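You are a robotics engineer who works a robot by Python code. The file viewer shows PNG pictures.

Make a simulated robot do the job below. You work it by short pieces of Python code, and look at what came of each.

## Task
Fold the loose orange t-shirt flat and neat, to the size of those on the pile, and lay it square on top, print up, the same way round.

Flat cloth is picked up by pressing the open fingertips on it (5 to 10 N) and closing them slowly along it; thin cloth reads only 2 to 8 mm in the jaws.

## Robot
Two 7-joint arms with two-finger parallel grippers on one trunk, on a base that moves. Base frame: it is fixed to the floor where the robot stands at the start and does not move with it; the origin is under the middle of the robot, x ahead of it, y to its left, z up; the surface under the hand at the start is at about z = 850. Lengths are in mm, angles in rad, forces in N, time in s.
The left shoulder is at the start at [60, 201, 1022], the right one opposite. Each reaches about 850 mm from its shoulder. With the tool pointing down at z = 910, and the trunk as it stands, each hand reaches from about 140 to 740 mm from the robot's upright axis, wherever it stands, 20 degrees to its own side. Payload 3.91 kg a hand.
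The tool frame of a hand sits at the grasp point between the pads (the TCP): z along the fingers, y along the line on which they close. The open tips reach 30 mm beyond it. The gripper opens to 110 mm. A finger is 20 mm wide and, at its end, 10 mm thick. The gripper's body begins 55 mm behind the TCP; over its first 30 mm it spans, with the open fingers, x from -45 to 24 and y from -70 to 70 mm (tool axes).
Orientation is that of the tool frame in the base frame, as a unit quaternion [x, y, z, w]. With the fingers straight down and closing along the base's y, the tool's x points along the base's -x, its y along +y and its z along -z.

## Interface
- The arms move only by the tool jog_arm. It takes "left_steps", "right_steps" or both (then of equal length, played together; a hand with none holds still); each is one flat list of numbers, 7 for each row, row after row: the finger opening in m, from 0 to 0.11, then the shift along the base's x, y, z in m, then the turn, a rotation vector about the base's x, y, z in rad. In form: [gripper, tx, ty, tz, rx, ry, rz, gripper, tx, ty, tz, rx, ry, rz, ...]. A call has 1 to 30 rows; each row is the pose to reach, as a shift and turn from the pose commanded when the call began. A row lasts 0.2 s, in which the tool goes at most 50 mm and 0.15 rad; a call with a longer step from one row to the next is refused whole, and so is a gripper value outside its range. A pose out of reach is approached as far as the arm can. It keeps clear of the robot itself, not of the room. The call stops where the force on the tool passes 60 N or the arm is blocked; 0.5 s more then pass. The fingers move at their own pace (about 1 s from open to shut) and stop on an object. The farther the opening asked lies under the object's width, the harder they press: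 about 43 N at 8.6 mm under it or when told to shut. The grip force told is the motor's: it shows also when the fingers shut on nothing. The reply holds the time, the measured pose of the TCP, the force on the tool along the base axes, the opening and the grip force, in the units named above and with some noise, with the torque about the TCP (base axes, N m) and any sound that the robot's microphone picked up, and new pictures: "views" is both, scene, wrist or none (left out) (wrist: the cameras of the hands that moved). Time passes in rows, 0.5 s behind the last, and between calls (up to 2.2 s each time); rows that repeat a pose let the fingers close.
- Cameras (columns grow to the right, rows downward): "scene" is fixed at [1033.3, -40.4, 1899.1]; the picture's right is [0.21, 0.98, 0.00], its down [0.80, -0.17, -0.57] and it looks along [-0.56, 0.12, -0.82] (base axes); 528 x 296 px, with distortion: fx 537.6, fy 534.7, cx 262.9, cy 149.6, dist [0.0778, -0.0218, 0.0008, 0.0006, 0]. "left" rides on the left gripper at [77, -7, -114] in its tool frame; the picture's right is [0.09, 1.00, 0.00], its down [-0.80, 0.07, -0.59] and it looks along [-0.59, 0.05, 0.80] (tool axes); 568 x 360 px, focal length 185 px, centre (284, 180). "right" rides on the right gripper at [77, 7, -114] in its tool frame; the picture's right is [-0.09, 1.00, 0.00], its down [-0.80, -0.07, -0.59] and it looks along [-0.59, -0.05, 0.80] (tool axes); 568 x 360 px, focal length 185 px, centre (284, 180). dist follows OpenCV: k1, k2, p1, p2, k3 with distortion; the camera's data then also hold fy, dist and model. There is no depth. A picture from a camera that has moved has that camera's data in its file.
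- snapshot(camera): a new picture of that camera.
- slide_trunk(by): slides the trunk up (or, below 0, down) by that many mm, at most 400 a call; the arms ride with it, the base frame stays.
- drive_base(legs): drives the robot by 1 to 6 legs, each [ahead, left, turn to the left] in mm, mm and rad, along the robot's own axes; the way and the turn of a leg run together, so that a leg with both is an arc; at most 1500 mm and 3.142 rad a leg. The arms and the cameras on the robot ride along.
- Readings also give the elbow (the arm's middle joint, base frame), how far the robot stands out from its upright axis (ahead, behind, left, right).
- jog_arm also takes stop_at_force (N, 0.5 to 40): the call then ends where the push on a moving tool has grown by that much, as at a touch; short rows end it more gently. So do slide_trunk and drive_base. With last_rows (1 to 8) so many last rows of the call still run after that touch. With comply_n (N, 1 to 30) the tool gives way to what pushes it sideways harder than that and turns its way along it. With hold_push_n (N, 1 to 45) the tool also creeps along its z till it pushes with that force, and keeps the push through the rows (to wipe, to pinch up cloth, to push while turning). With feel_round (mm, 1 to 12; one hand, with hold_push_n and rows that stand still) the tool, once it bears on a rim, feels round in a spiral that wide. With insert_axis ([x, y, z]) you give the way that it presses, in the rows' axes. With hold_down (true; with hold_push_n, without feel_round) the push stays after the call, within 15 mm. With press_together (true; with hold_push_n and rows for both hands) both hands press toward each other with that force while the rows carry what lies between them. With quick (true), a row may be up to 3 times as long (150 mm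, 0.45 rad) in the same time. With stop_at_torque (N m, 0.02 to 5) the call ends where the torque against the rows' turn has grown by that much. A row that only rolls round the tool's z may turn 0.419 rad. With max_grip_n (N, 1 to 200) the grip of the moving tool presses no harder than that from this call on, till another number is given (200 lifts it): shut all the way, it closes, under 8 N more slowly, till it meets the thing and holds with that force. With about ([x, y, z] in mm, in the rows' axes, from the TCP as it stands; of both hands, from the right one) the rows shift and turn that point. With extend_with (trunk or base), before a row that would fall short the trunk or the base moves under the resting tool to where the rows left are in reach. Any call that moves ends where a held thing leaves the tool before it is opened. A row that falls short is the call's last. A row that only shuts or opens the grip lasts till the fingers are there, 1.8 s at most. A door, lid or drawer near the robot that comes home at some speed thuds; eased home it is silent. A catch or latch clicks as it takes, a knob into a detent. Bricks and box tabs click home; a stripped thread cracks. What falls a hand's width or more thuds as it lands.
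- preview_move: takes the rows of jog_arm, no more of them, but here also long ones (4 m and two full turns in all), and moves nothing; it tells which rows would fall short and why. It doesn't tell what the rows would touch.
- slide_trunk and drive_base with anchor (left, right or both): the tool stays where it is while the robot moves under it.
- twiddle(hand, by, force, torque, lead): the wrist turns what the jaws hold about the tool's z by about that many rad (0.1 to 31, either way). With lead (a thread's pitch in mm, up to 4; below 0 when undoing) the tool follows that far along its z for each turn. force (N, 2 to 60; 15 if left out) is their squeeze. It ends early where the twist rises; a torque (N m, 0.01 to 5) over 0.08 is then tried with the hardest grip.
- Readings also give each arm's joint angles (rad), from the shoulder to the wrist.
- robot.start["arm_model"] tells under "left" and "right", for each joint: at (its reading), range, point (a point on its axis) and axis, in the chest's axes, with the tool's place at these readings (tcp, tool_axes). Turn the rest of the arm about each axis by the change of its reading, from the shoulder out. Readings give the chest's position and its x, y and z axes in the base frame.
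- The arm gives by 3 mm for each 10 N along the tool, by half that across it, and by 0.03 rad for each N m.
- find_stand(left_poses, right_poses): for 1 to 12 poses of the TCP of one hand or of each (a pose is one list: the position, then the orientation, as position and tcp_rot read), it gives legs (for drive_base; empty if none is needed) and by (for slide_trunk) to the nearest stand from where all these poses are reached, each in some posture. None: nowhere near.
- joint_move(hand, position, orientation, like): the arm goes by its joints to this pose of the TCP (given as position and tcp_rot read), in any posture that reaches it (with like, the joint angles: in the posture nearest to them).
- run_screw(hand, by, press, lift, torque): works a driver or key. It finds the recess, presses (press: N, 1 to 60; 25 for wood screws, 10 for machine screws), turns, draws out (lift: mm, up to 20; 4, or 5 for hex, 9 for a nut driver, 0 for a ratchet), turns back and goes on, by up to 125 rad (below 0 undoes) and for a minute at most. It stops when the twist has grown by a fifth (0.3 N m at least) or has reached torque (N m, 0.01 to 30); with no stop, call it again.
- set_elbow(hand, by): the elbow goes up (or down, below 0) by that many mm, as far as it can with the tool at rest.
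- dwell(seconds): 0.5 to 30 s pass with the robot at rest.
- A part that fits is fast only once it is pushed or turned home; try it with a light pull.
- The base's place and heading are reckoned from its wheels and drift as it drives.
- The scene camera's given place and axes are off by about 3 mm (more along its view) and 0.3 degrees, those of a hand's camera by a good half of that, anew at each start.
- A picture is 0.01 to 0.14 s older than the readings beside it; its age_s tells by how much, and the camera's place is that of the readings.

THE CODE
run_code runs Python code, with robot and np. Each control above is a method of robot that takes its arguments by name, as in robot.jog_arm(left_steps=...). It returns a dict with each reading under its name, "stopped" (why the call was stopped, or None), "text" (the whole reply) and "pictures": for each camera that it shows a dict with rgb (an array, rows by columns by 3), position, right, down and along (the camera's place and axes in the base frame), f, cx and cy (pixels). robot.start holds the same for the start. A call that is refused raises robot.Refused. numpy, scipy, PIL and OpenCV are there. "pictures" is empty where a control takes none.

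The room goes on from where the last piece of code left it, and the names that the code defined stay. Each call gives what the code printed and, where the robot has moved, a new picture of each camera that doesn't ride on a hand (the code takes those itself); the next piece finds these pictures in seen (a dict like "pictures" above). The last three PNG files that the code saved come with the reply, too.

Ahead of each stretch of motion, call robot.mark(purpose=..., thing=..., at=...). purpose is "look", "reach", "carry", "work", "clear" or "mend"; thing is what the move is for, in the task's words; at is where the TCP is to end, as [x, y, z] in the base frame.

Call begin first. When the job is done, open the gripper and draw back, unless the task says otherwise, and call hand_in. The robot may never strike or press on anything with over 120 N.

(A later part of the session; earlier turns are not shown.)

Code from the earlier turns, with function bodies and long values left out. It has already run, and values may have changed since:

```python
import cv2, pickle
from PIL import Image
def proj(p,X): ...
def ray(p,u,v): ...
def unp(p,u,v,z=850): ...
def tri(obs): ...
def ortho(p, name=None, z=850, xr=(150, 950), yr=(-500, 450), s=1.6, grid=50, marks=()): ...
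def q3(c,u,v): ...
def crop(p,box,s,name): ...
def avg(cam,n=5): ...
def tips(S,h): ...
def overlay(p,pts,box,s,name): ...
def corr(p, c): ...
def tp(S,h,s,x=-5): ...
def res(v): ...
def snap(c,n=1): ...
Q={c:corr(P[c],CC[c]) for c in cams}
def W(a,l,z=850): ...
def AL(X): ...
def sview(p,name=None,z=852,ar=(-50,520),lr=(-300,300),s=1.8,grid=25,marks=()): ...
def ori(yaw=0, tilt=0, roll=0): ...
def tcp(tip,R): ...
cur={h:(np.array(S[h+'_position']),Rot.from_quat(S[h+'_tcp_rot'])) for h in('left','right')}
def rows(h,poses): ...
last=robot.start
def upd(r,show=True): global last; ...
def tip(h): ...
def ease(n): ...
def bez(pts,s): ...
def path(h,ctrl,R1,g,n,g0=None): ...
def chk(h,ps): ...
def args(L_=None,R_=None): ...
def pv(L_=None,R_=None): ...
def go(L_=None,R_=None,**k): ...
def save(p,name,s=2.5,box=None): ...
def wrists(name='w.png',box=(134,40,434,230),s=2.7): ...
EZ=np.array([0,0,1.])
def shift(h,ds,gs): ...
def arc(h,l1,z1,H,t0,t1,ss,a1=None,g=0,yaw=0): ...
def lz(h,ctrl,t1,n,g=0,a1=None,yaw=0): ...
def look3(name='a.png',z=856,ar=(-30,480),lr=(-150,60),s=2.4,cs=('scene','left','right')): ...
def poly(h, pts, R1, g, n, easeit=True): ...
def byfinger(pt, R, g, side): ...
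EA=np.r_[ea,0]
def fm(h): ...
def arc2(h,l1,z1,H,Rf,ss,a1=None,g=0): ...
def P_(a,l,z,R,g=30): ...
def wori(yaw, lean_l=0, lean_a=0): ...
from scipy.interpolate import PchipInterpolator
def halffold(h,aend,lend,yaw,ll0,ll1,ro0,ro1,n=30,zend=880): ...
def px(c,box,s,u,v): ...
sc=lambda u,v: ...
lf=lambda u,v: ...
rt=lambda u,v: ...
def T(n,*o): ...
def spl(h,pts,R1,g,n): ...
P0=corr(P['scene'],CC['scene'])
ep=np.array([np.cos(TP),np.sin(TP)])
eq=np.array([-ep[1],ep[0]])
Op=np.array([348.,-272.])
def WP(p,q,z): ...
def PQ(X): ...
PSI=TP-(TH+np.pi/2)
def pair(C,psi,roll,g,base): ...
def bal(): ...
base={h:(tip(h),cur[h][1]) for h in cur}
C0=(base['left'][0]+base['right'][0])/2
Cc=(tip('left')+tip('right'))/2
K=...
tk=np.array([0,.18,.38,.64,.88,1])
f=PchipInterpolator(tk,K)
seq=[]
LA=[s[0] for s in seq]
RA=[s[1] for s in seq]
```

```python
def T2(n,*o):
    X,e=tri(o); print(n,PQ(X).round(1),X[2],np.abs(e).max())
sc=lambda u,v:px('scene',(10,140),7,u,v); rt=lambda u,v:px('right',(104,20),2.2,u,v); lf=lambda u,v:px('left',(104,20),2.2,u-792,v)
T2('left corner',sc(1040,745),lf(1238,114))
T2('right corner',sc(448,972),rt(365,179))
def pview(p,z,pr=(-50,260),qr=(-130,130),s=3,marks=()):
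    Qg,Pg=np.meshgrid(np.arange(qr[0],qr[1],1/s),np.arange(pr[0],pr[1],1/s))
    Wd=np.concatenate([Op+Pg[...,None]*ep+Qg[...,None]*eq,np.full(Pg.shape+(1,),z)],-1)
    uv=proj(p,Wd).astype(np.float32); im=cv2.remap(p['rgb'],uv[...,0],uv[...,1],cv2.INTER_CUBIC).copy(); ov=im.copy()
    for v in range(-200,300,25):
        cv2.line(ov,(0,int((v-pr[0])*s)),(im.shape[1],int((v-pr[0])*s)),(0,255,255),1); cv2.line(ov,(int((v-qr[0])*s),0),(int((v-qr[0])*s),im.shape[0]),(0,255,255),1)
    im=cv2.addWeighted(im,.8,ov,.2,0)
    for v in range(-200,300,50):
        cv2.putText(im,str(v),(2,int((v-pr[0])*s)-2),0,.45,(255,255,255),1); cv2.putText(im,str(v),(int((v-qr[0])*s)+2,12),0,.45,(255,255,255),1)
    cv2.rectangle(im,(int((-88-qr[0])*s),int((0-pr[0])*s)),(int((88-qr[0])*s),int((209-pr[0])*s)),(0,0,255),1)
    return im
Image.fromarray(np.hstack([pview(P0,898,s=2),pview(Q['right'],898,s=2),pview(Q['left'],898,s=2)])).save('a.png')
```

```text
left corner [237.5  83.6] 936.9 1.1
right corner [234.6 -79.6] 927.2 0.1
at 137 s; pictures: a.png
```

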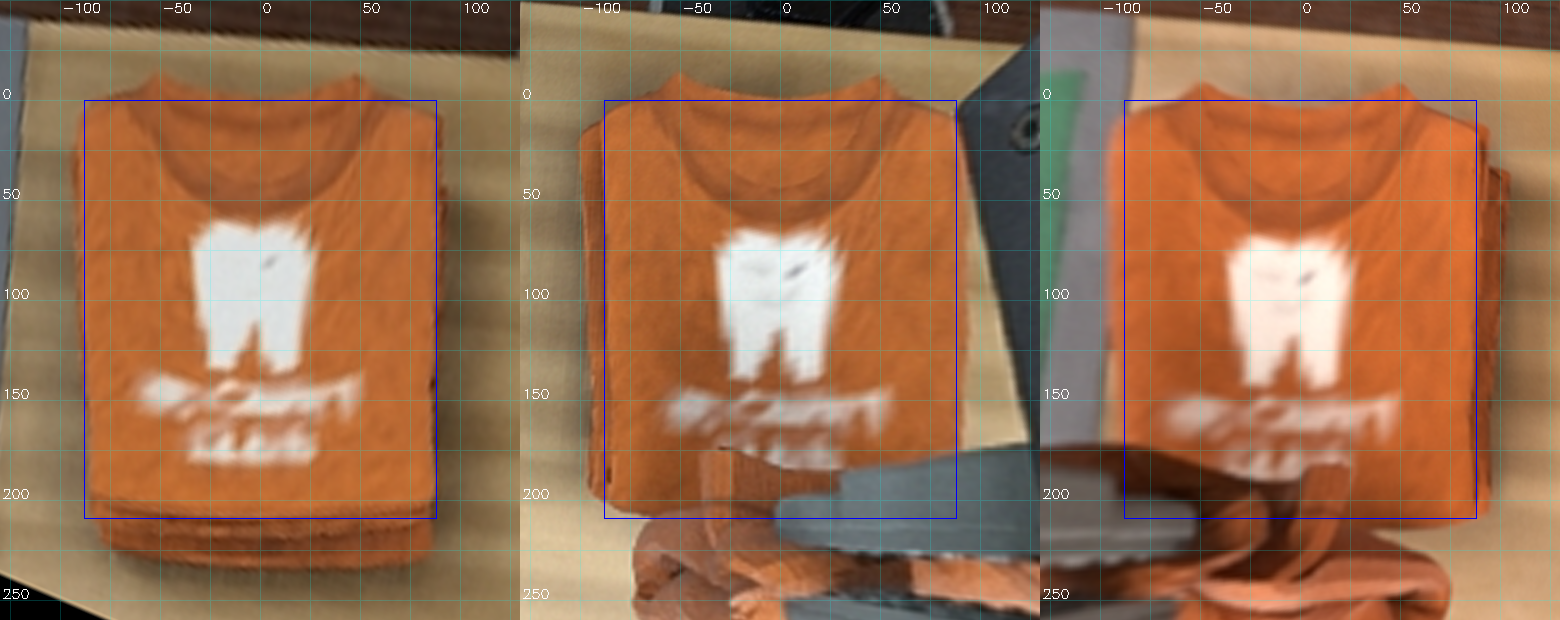

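```python
Cc=(tip('left')+tip('right'))/2
K=np.array([np.r_[Cc,12]]+[np.r_[WP(p,-7.5,z),ro] for p,z,ro in[(156,1044,11),(123,1017,9),(96,987,6),(77,952,3),(67,922,0)]])
d=np.r_[0,np.cumsum(np.linalg.norm(np.diff(K[:,:3],axis=0),axis=1))]; f=PchipInterpolator(d/d[-1],K)
seq=[]
for s in ease(18):
    v=f(min(s,1.)); seq.append(pair(v[:3],PSI,v[3],0,base))
LA=[s[0] for s in seq];RA=[s[1] for s in seq]
pv(LA,RA)
r=go(LA,RA)
for h in cur: print(h,PQ(tip(h)).round(1))
def lookp(z=920):
    wrists('w.png',box=(104,20,464,230),s=2.2); Q['scene']=snap('scene',4); save(Q['scene'],'c.png',7,(10,140,210,296))
    Image.fromarray(np.hstack([pview(Q[c],z,s=2) for c in('scene','right','left')])).save('a.png')
lookp()
```

```text
[array([14.423,  0.02 ]), array([14.428,  0.02 ])] every row is in reach
t 141.1 stopped None
  left tip [ 404.2 -207.2  927.9] AL [-105.8  -68.7] F [0.6, -2.8, 11.5] gap 6.5 grip 29.8
  right tip [ 427.7 -327.4  925.6] AL [-228.2  -63.3] F [2.0, 0.8, 10.1] gap 7.5 grip 20.1
left [67.1 53.5]
right [ 68.3 -69. ]
at 142 s; pictures: scene, w.png, c.png, a.png
```

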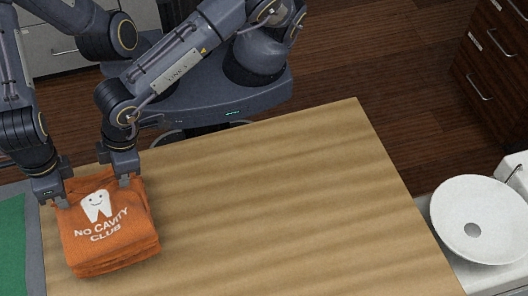

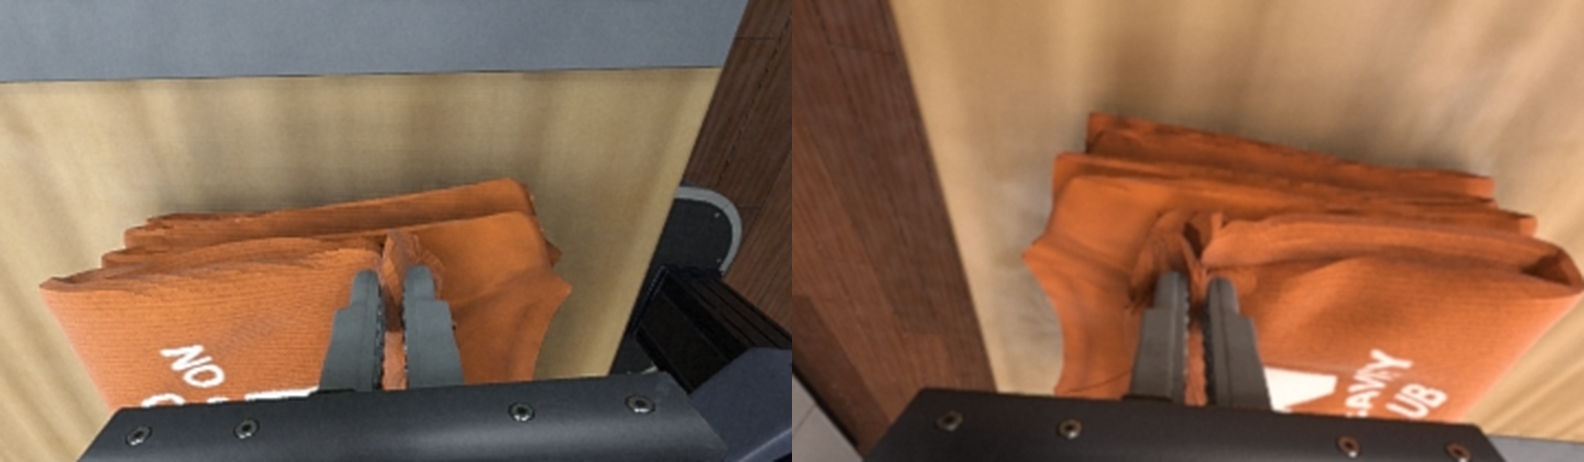

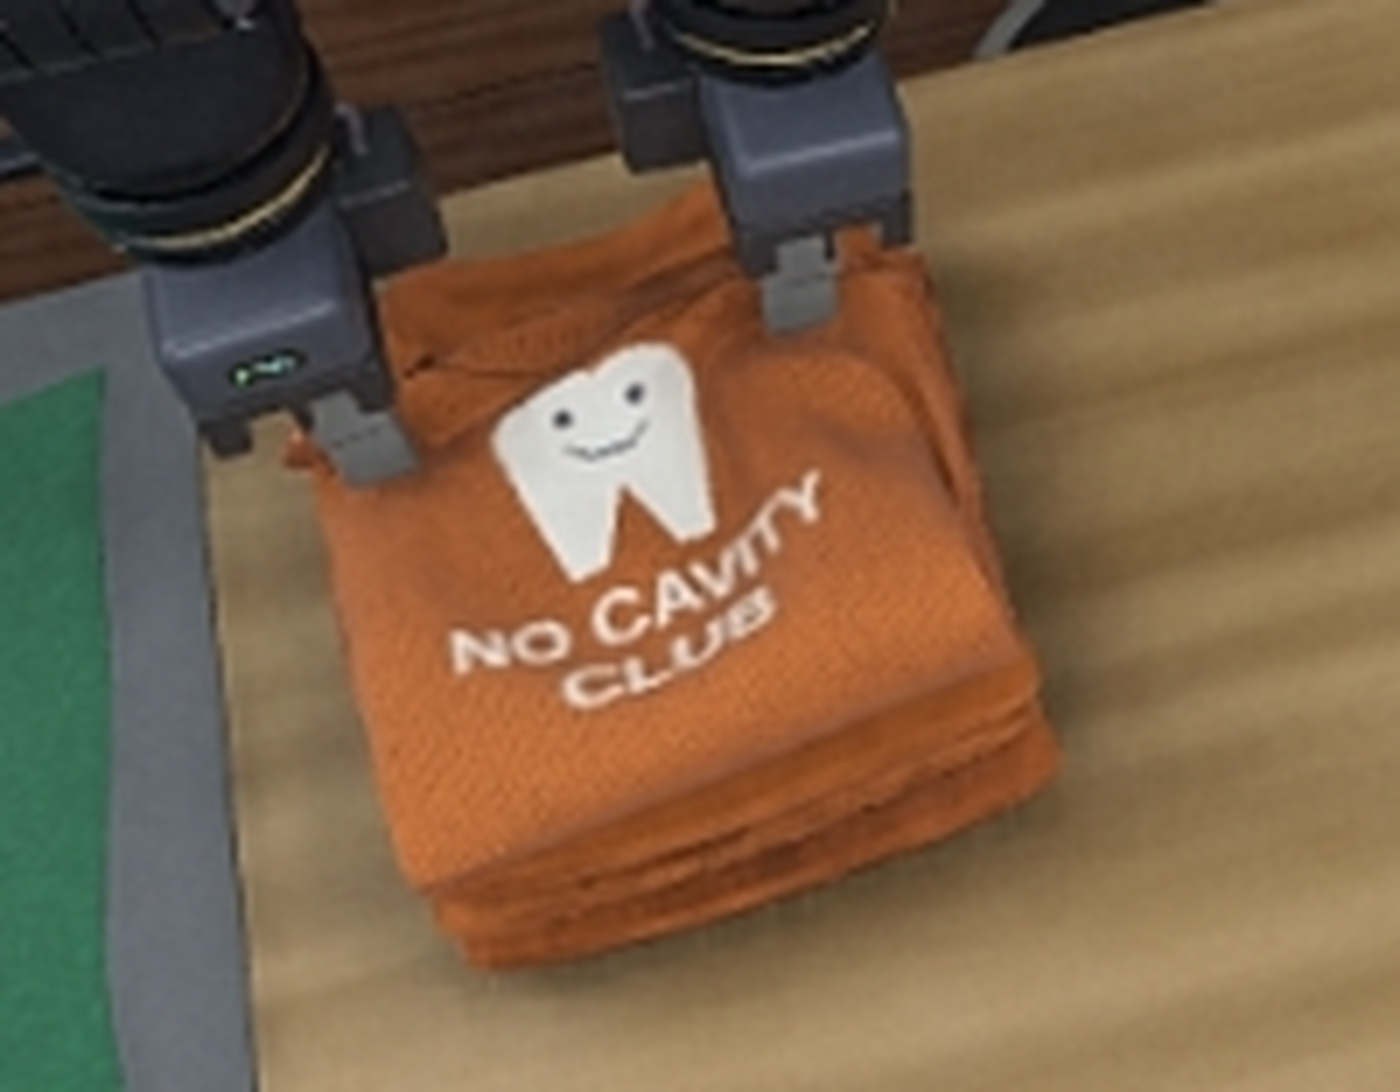

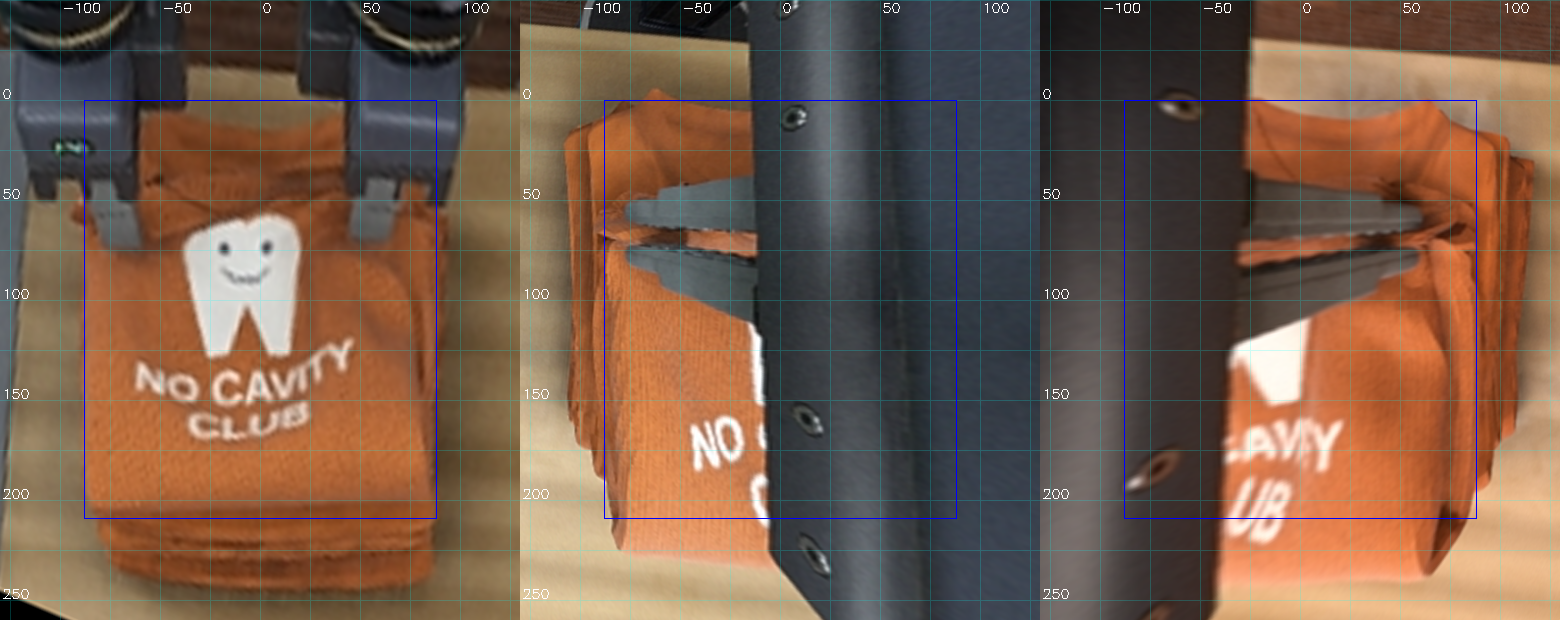

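```python
Q['right']=snap('right',6);Q['left']=snap('left',6)
save(Q['right'],'a.png',11,(230,95,370,205)); save(Q['left'],'b.png',11,(205,85,345,205))
sc=lambda u,v:px('scene',(10,140),7,u,v)
T2('left corner',sc(1030,665),lf(1582,280))
T2('right corner',sc(415,885),rt(41,287))
T2('Y',sc(820,477),lf(1408,357))
T2('N',sc(457,672),rt(163,350))
T2('root',sc(712,530),lf(1335,375))
print(last['text'])
```

```text
left corner [211.   83.2] 936.5 3.9
right corner [209.8 -83.7] 931.8 1.6
Y [146.3  51. ] 956.2 2.8
N [159.7 -58.9] 945.5 1.2
root [137.4  16.1] 935.1 1.0
clock: 141.1
left_position: [401.9, -202.0, 957.4]
left_tcp_rot: [0.636, 0.766, -0.042, 0.086]
left_contact_force: [0.6, -2.8, 11.5]
left_ft_torque: [-0.16, -0.13, 0.0]
left_finger_gap: 6.5
left_grasp_force: 29.8
left_joint angles: [-0.707, 0.944, 0.288, 1.346, -0.478, 1.018, -0.227]
left_elbow: [268.0, 102.0, 1269.0]
right_position: [425.7, -327.7, 955.5]
right_tcp_rot: [0.763, -0.645, 0.023, -0.025]
right_contact_force: [2.0, 0.8, 10.1]
right_ft_torque: [0.09, -0.09, 0.08]
right_finger_gap: 7.5
right_grasp_force: 20.1
right_joint angles: [0.429, 0.265, 0.271, 1.826, -0.48, 0.983, -1.669]
right_elbow: [141.0, -348.0, 1316.0]
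left joints allow a turn about the tool's z of: [3.142, -4.014]
right joints allow a turn about the tool's z of: [4.887, -1.396]
trunk travel left (down, up): [-466.0, 124.0]
robot x, y, heading: [3.5, -0.2, -0.001]
stands out: [480.0, 290.0, 300.0, 430.0]
chest position: [1.2, -0.8, 1021.9]
chest axes: [[1.0, 0.0001, -0.0011], [-0.0001, 1.0, 0.0008], [0.0011, -0.0008, 1.0]]
at 142 s; pictures: a.png, b.png
```

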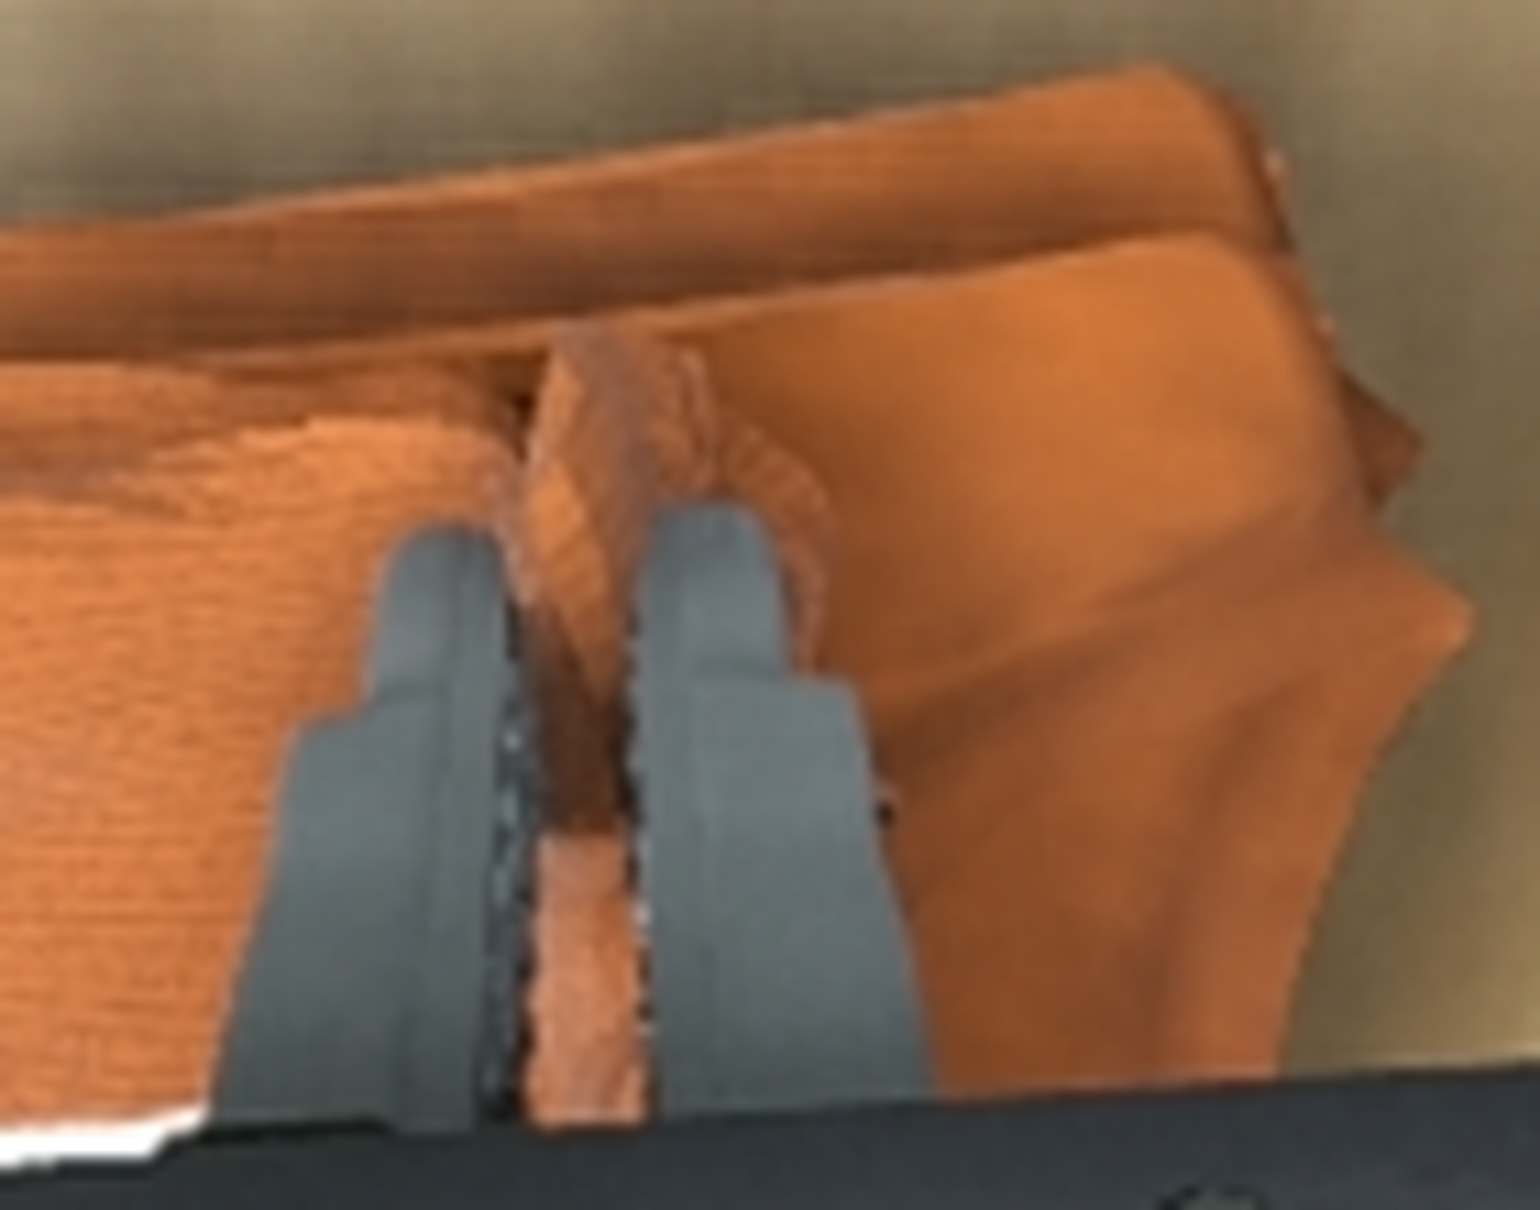

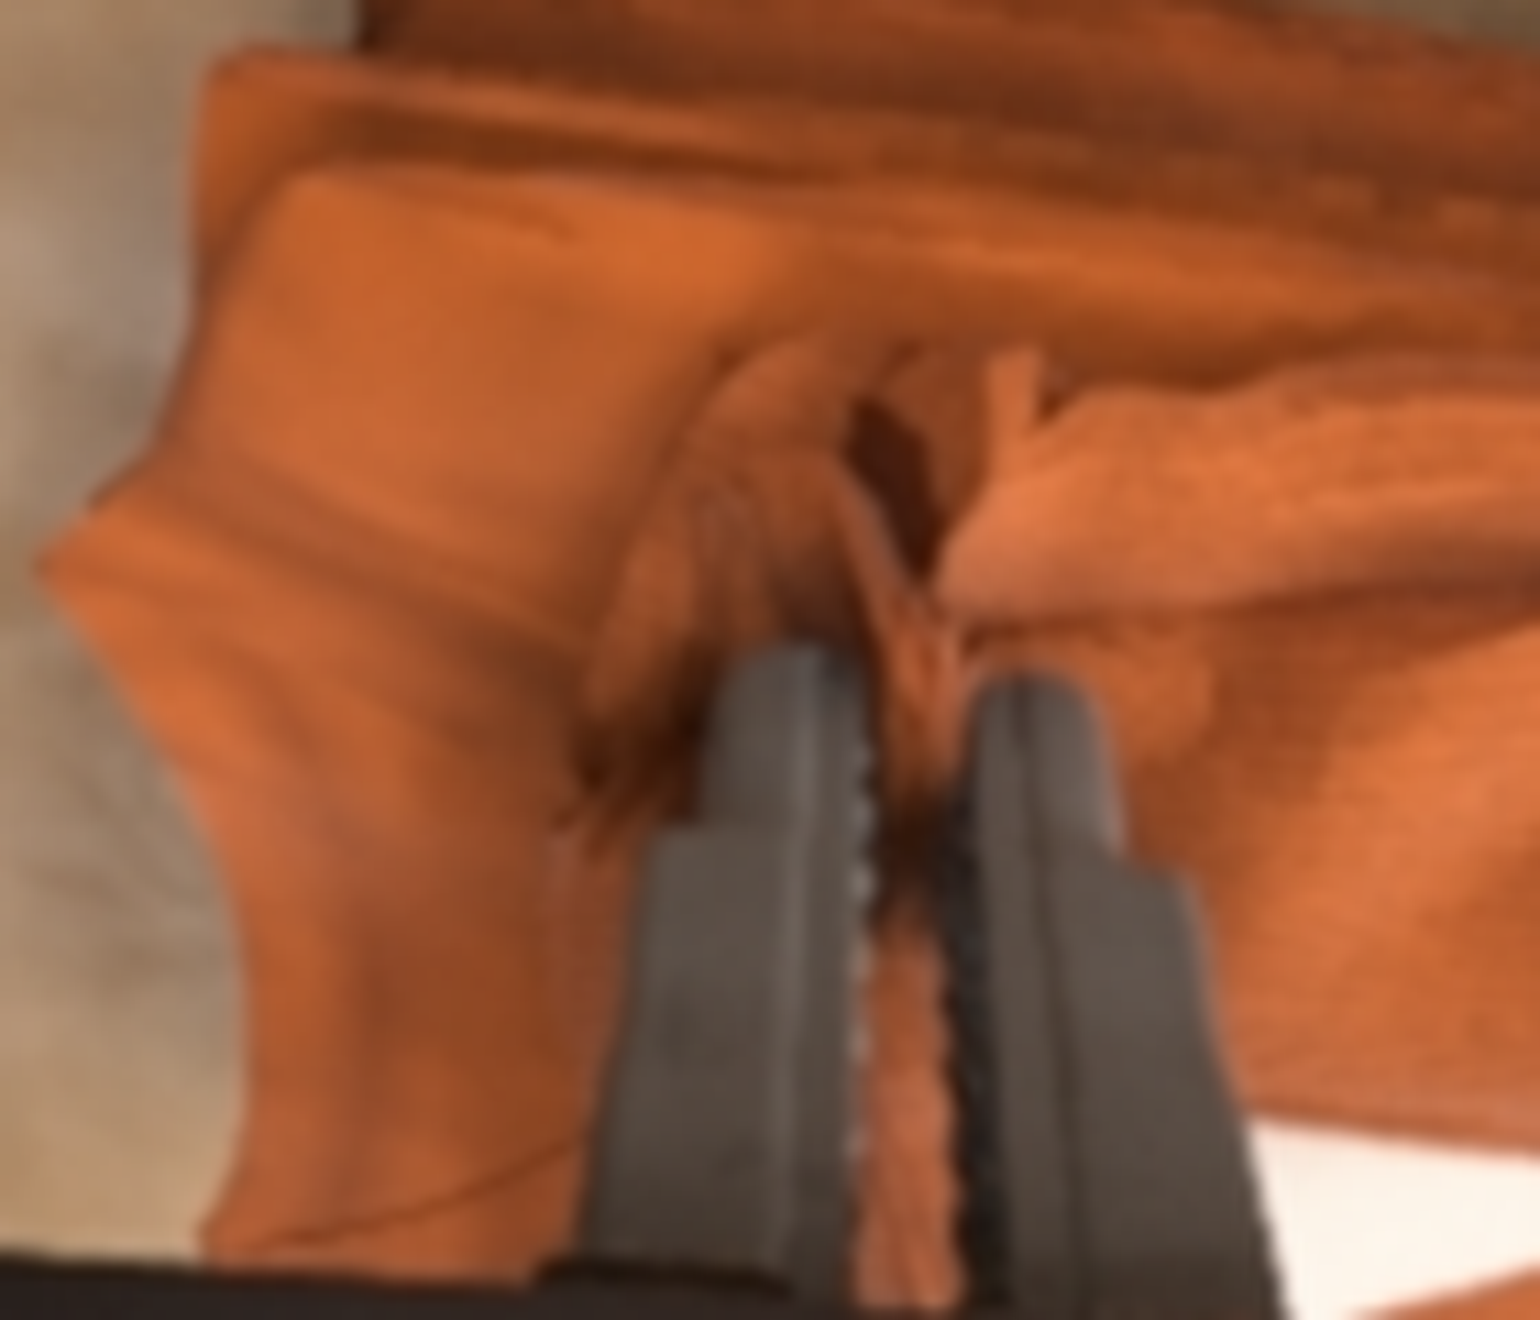

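```python
robot.mark(purpose='mend',thing='free the tucked hem of the t-shirt on the pile',at=[float(x) for x in WP(62,55,950)])
seq=[pair(WP(67-4*s,-7.5,927+28*min(1,1.6*s)),PSI,-26*s,0,base) for s in ease(7)]
LA=[s[0] for s in seq];RA=[s[1] for s in seq]
pv(LA,RA)
r=go(LA,RA)
for h in cur: print(h,PQ(tip(h)).round(1))
wrists('w.png',box=(184,70,384,210),s=4); Q['scene']=snap('scene',4); save(Q['scene'],'c.png',7,(10,140,210,296))
```

```text
[array([8.71 , 0.092]), array([8.881, 0.092])] every row is in reach
t 143.7 stopped None
  left tip [ 401.1 -205.7  951.2] AL [-103.9  -71.5] F [0.6, -0.4, -0.4] gap 6.1 grip 27.6
  right tip [ 420.1 -329.6  950.6] AL [-229.2  -71.2] F [0.2, 0.4, 0.0] gap 7.5 grip 19.8
left [64.3 55.5]
right [ 60.4 -69.8]
at 144 s; pictures: scene, w.png, c.png
```

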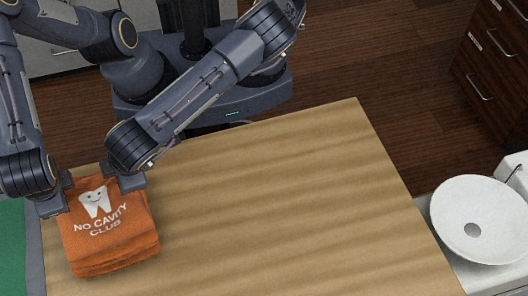

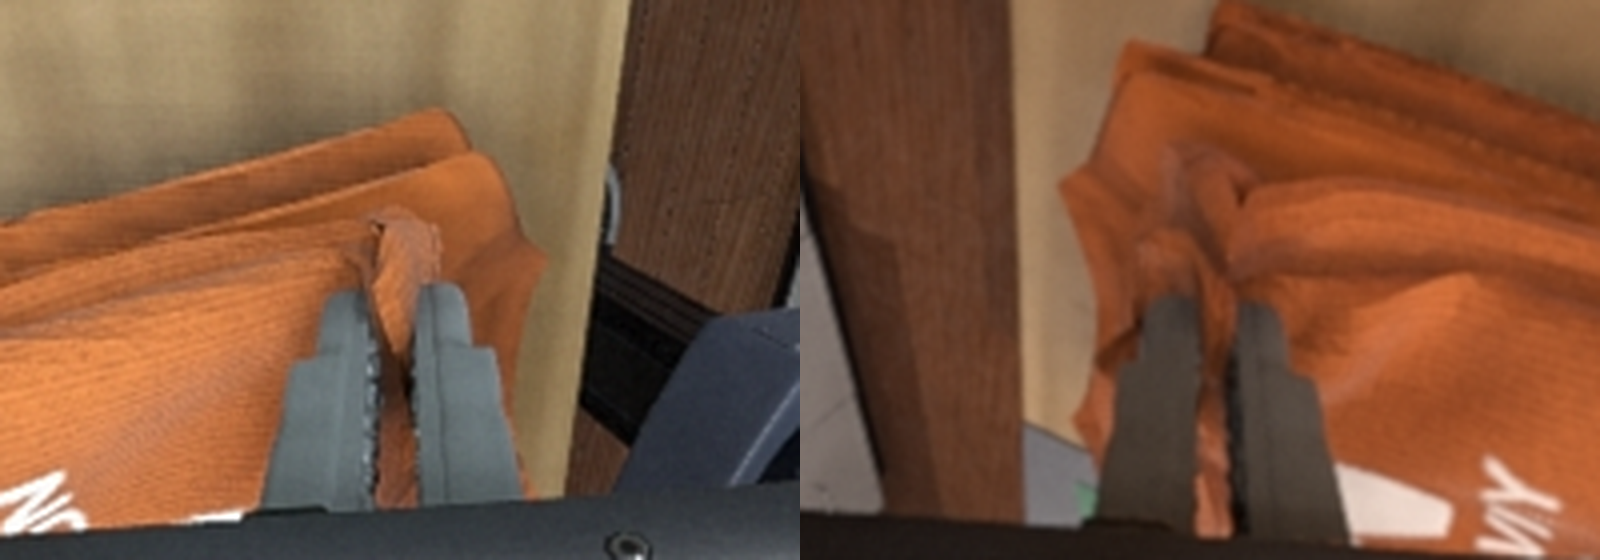

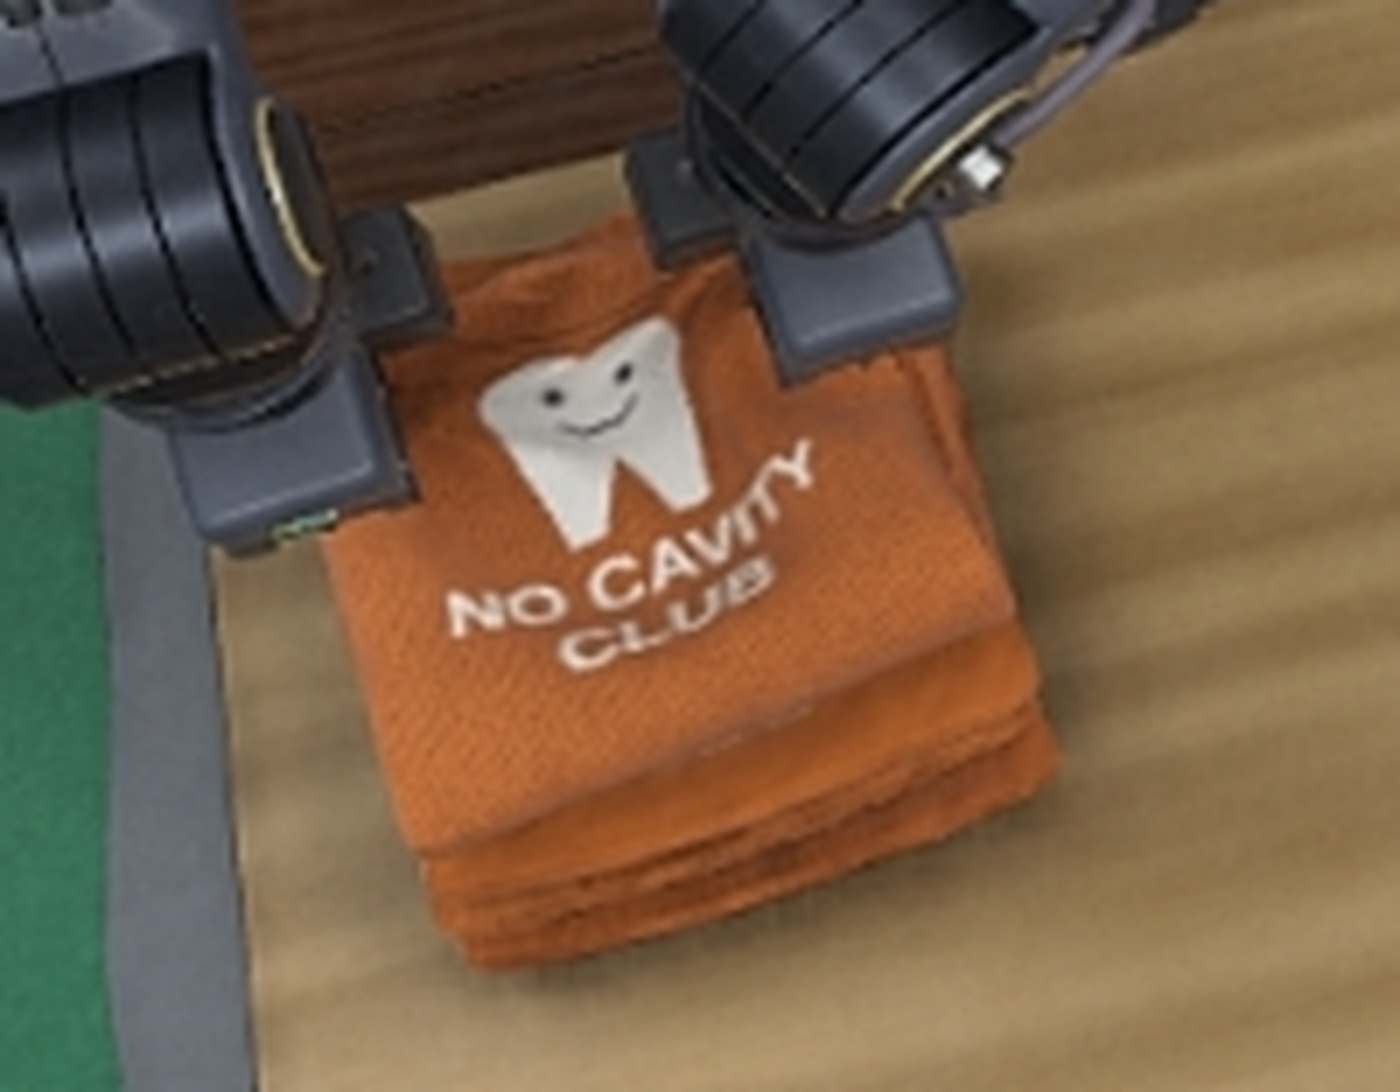

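```python
Q['right']=snap('right',8);Q['left']=snap('left',8)
def savec(p,name,s,box):
    a=p['rgb'][box[1]:box[3],box[0]:box[2]]
    lab=cv2.cvtColor(a,cv2.COLOR_RGB2LAB); big=cv2.resize(lab,None,fx=s,fy=s,interpolation=cv2.INTER_CUBIC)
    big[...,0]=cv2.createCLAHE(3,(4,4)).apply(big[...,0]); Image.fromarray(cv2.cvtColor(big,cv2.COLOR_LAB2RGB)).save(name)
savec(Q['right'],'a.png',14,(240,100,335,185)); savec(Q['left'],'b.png',14,(235,90,330,185))
```

```text
at 144 s; pictures: a.png, b.png
```

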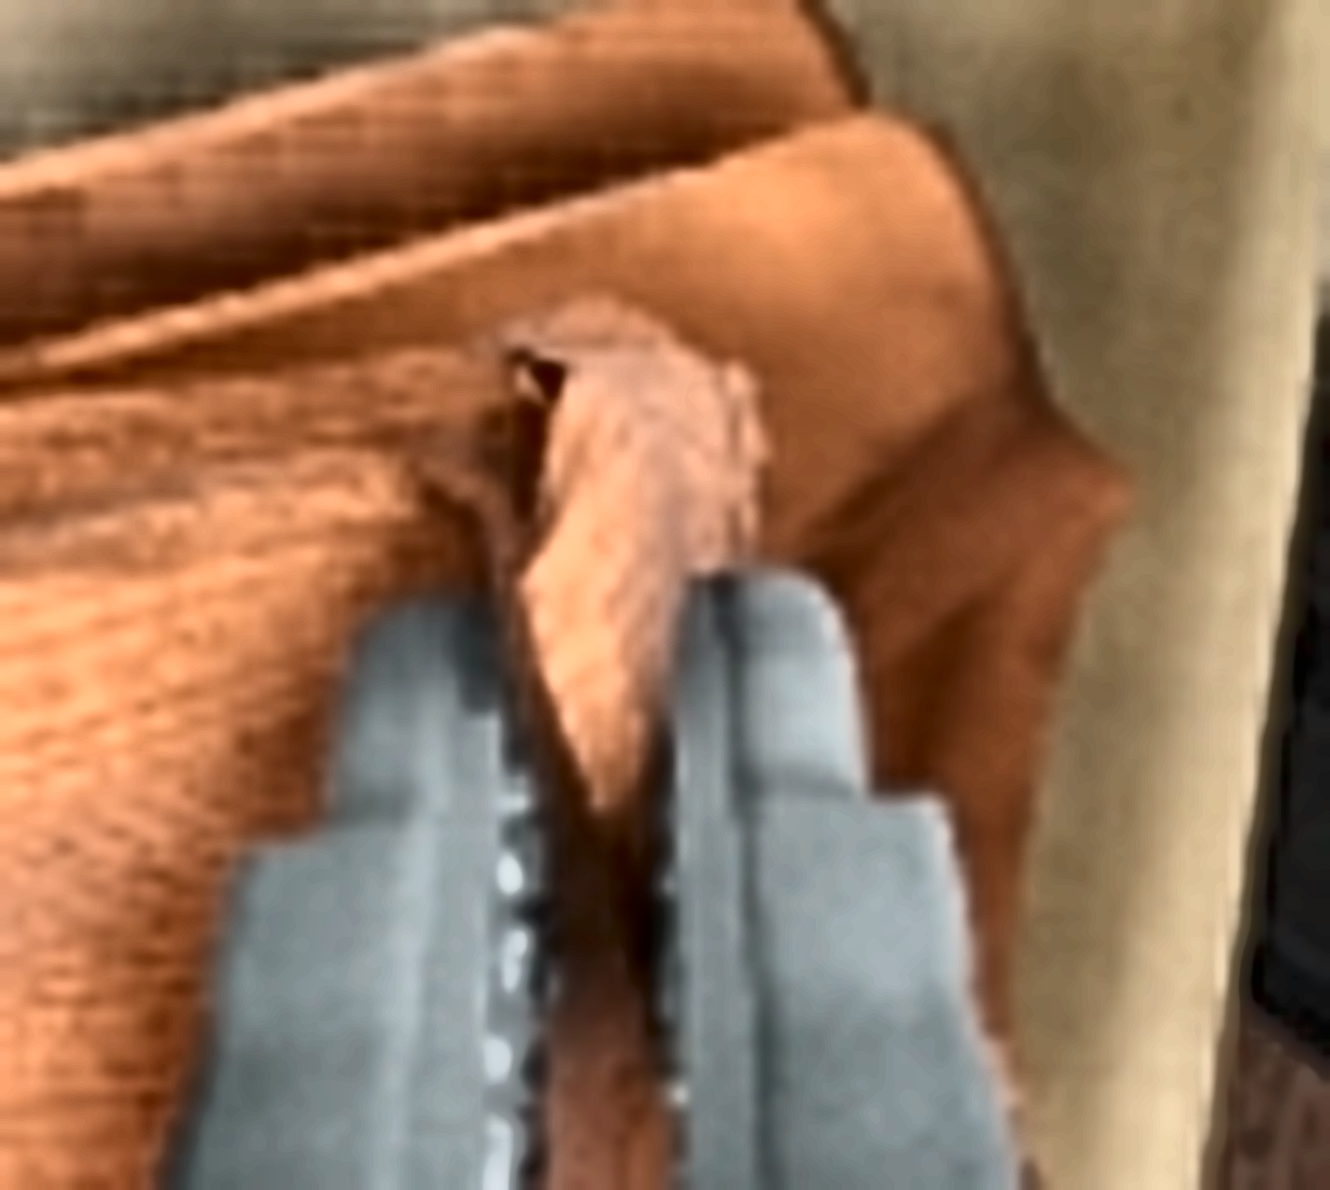

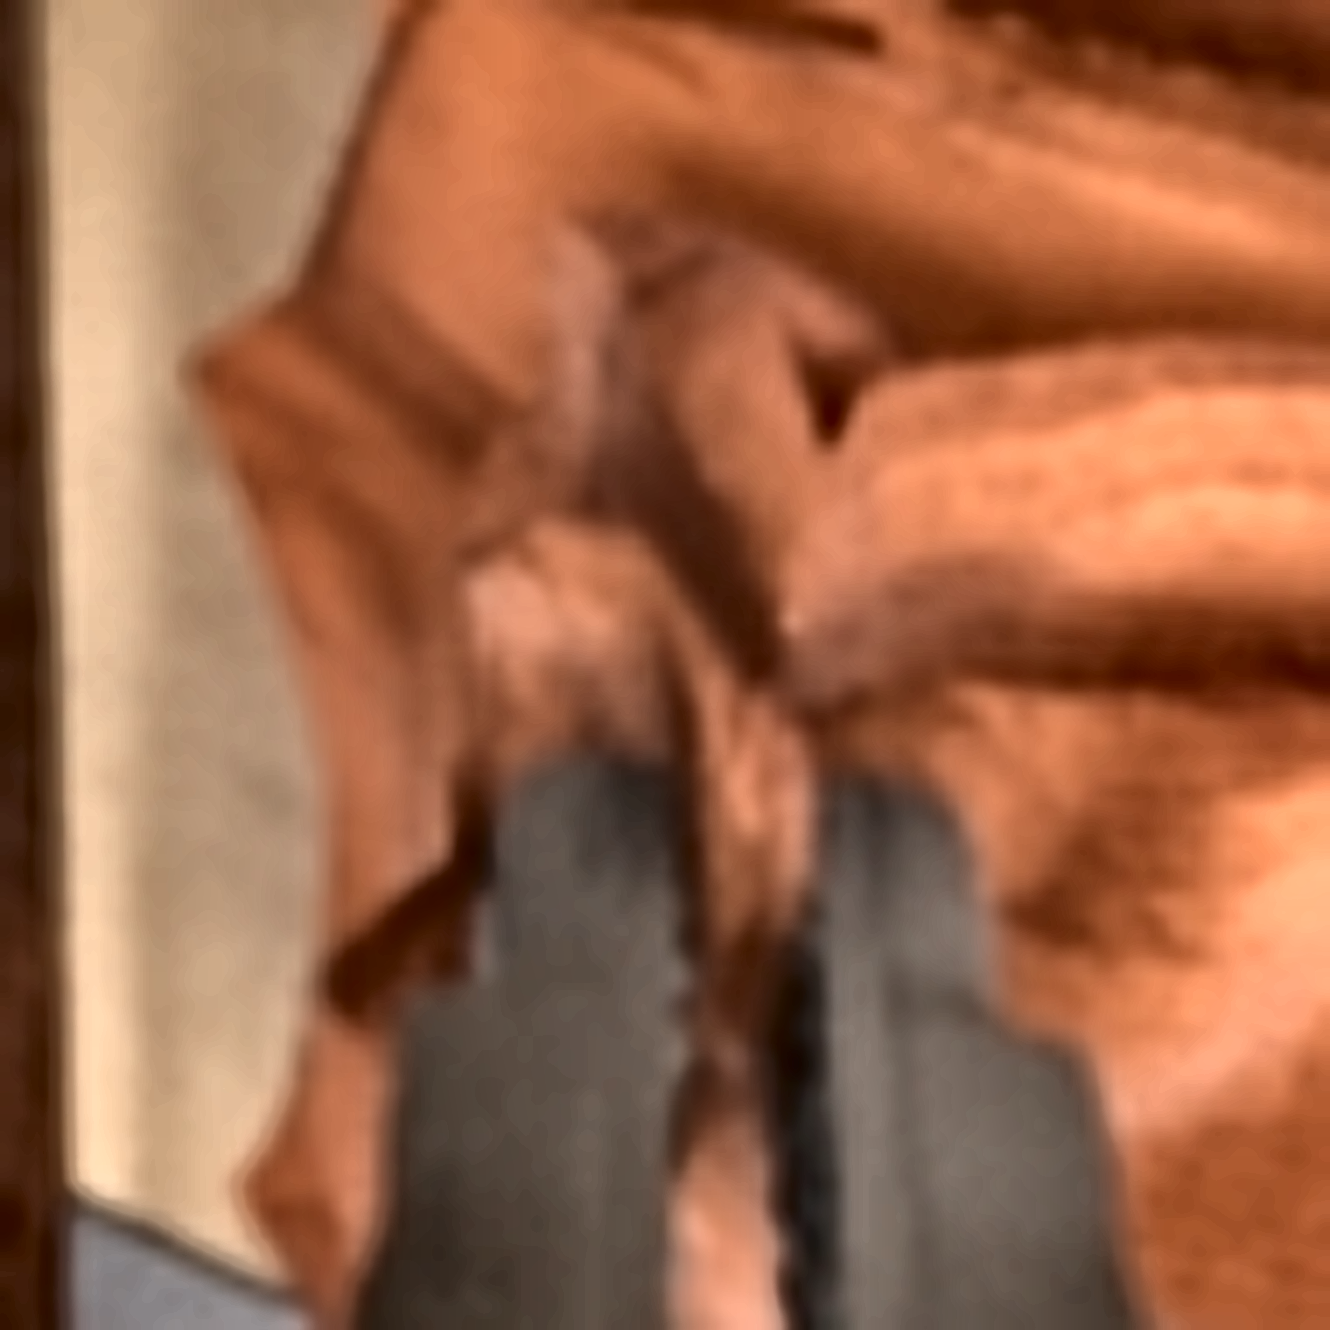

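```python
K=np.array([(62,951,-26),(45,952,-26),(35,946,-25),(38,937,-24),(52,932,-21),(70,927,-17)],float)
d=np.r_[0,np.cumsum(np.linalg.norm(np.diff(K[:,:2],axis=0),axis=1))]; f=PchipInterpolator(d/d[-1],K)
seq=[]
for s in ease(15):
    v=f(min(s,1.)); seq.append(pair(WP(v[0],-7,v[1]),PSI,v[2],0,base))
LA=[s[0] for s in seq];RA=[s[1] for s in seq]
pv(LA,RA)
r=go(LA,RA)
for h in cur: print(h,PQ(tip(h)).round(1))
wrists('w.png',box=(184,70,384,210),s=4); Q['scene']=snap('scene',4); save(Q['scene'],'c.png',7,(10,140,210,296))
```

```text
[array([7.559, 0.024]), array([7.563, 0.024])] every row is in reach
t 147.2 stopped None
  left tip [ 406.7 -205.2  929.5] AL [-104.2  -65.9] F [-2.8, -1.6, 4.5] gap 6.1 grip 28.1
  right tip [ 428.3 -327.8  926.5] AL [-228.6  -62.8] F [-2.7, 0.0, 4.3] gap 7.5 grip 19.9
left [69.9 55. ]
right [ 68.8 -69.5]
at 149 s; pictures: scene, w.png, c.png
```

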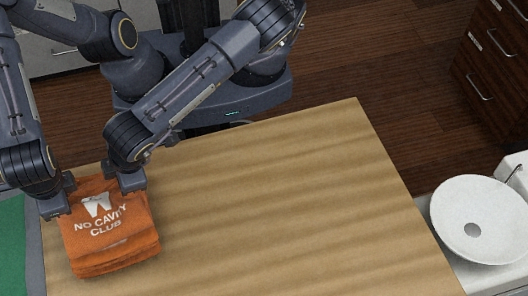

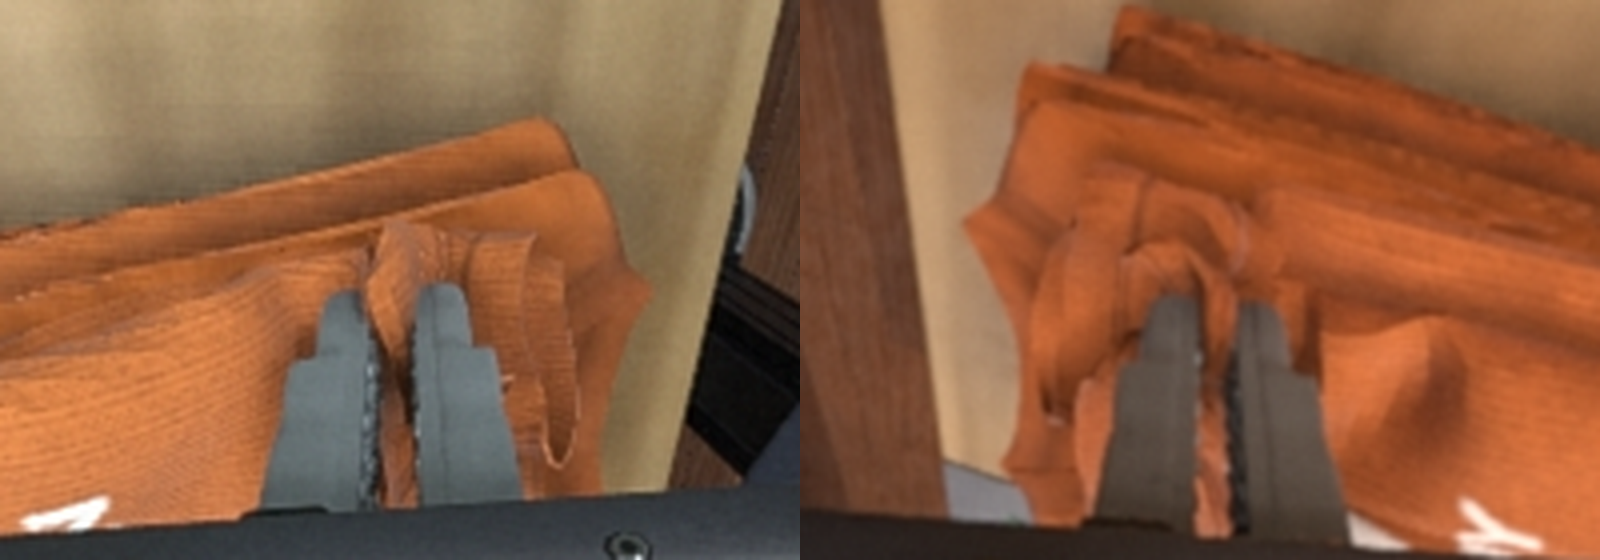

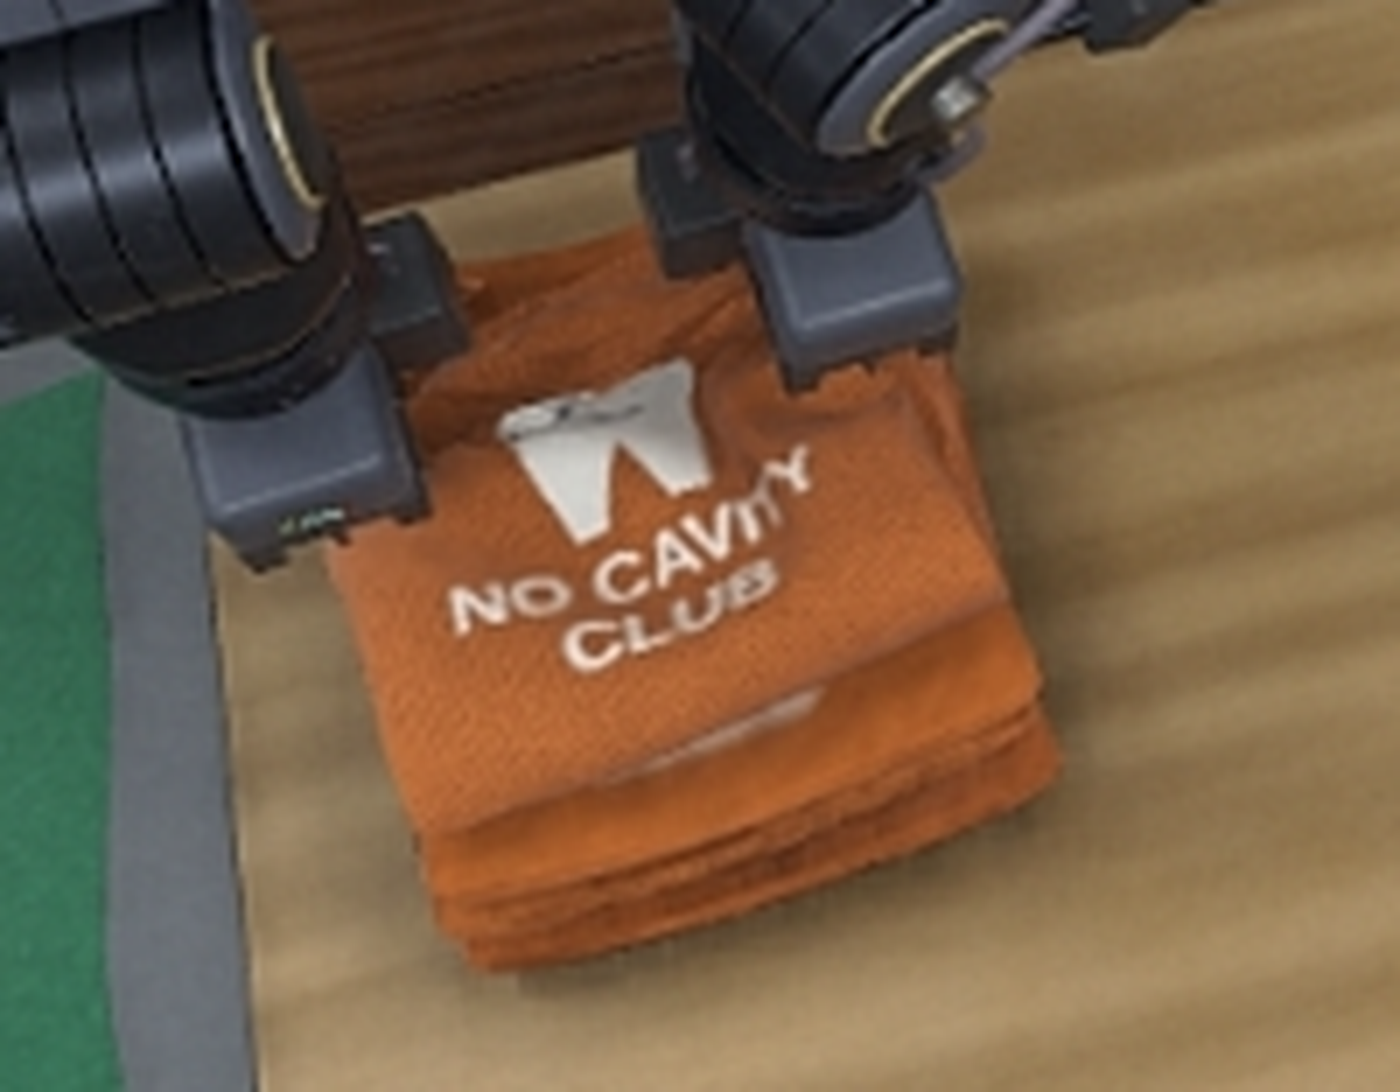

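```python
robot.mark(purpose='mend',thing='lay the folded t-shirt on the pile again',at=[float(x) for x in WP(68,55,950)])
def pseq(K,n,q=-7,g=0):
    K=np.array(K,float); d=np.r_[0,np.cumsum(np.linalg.norm(np.diff(K[:,:2],axis=0),axis=1))]; f=PchipInterpolator(d/d[-1],K)
    seq=[]
    for s in ease(n):
        v=f(min(s,1.)); seq.append(pair(WP(v[0],q,v[1]),PSI,v[2],g,base))
    return [s[0] for s in seq],[s[1] for s in seq]
LA,RA=pseq([(69.5,928,-17),(68,955,-13),(88,1005,-2),(125,1050,8),(164,1066,12)],13)
pv(LA,RA)
r=go(LA,RA)
for h in cur: print(h,PQ(tip(h)).round(1))
wrists('w.png',box=(184,50,384,210),s=4); Q['scene']=snap('scene',4); save(Q['scene'],'c.png',7,(10,140,210,296))
```

```text
[array([19.182,  0.07 ]), array([19.127,  0.07 ])] every row is in reach
t 151.8 stopped None
  left tip [ 500.6 -188.  1065.3] AL [-101.1   29.5] F [0.4, -0.2, -0.5] gap 5.8 grip 26.6
  right tip [ 522.1 -310.  1063.5] AL [-225.    32.6] F [0.1, 0.1, -0.4] gap 7.1 grip 18.9
left [165.3  54.8]
right [164.3 -69.1]
at 152 s; pictures: scene, w.png, c.png
```

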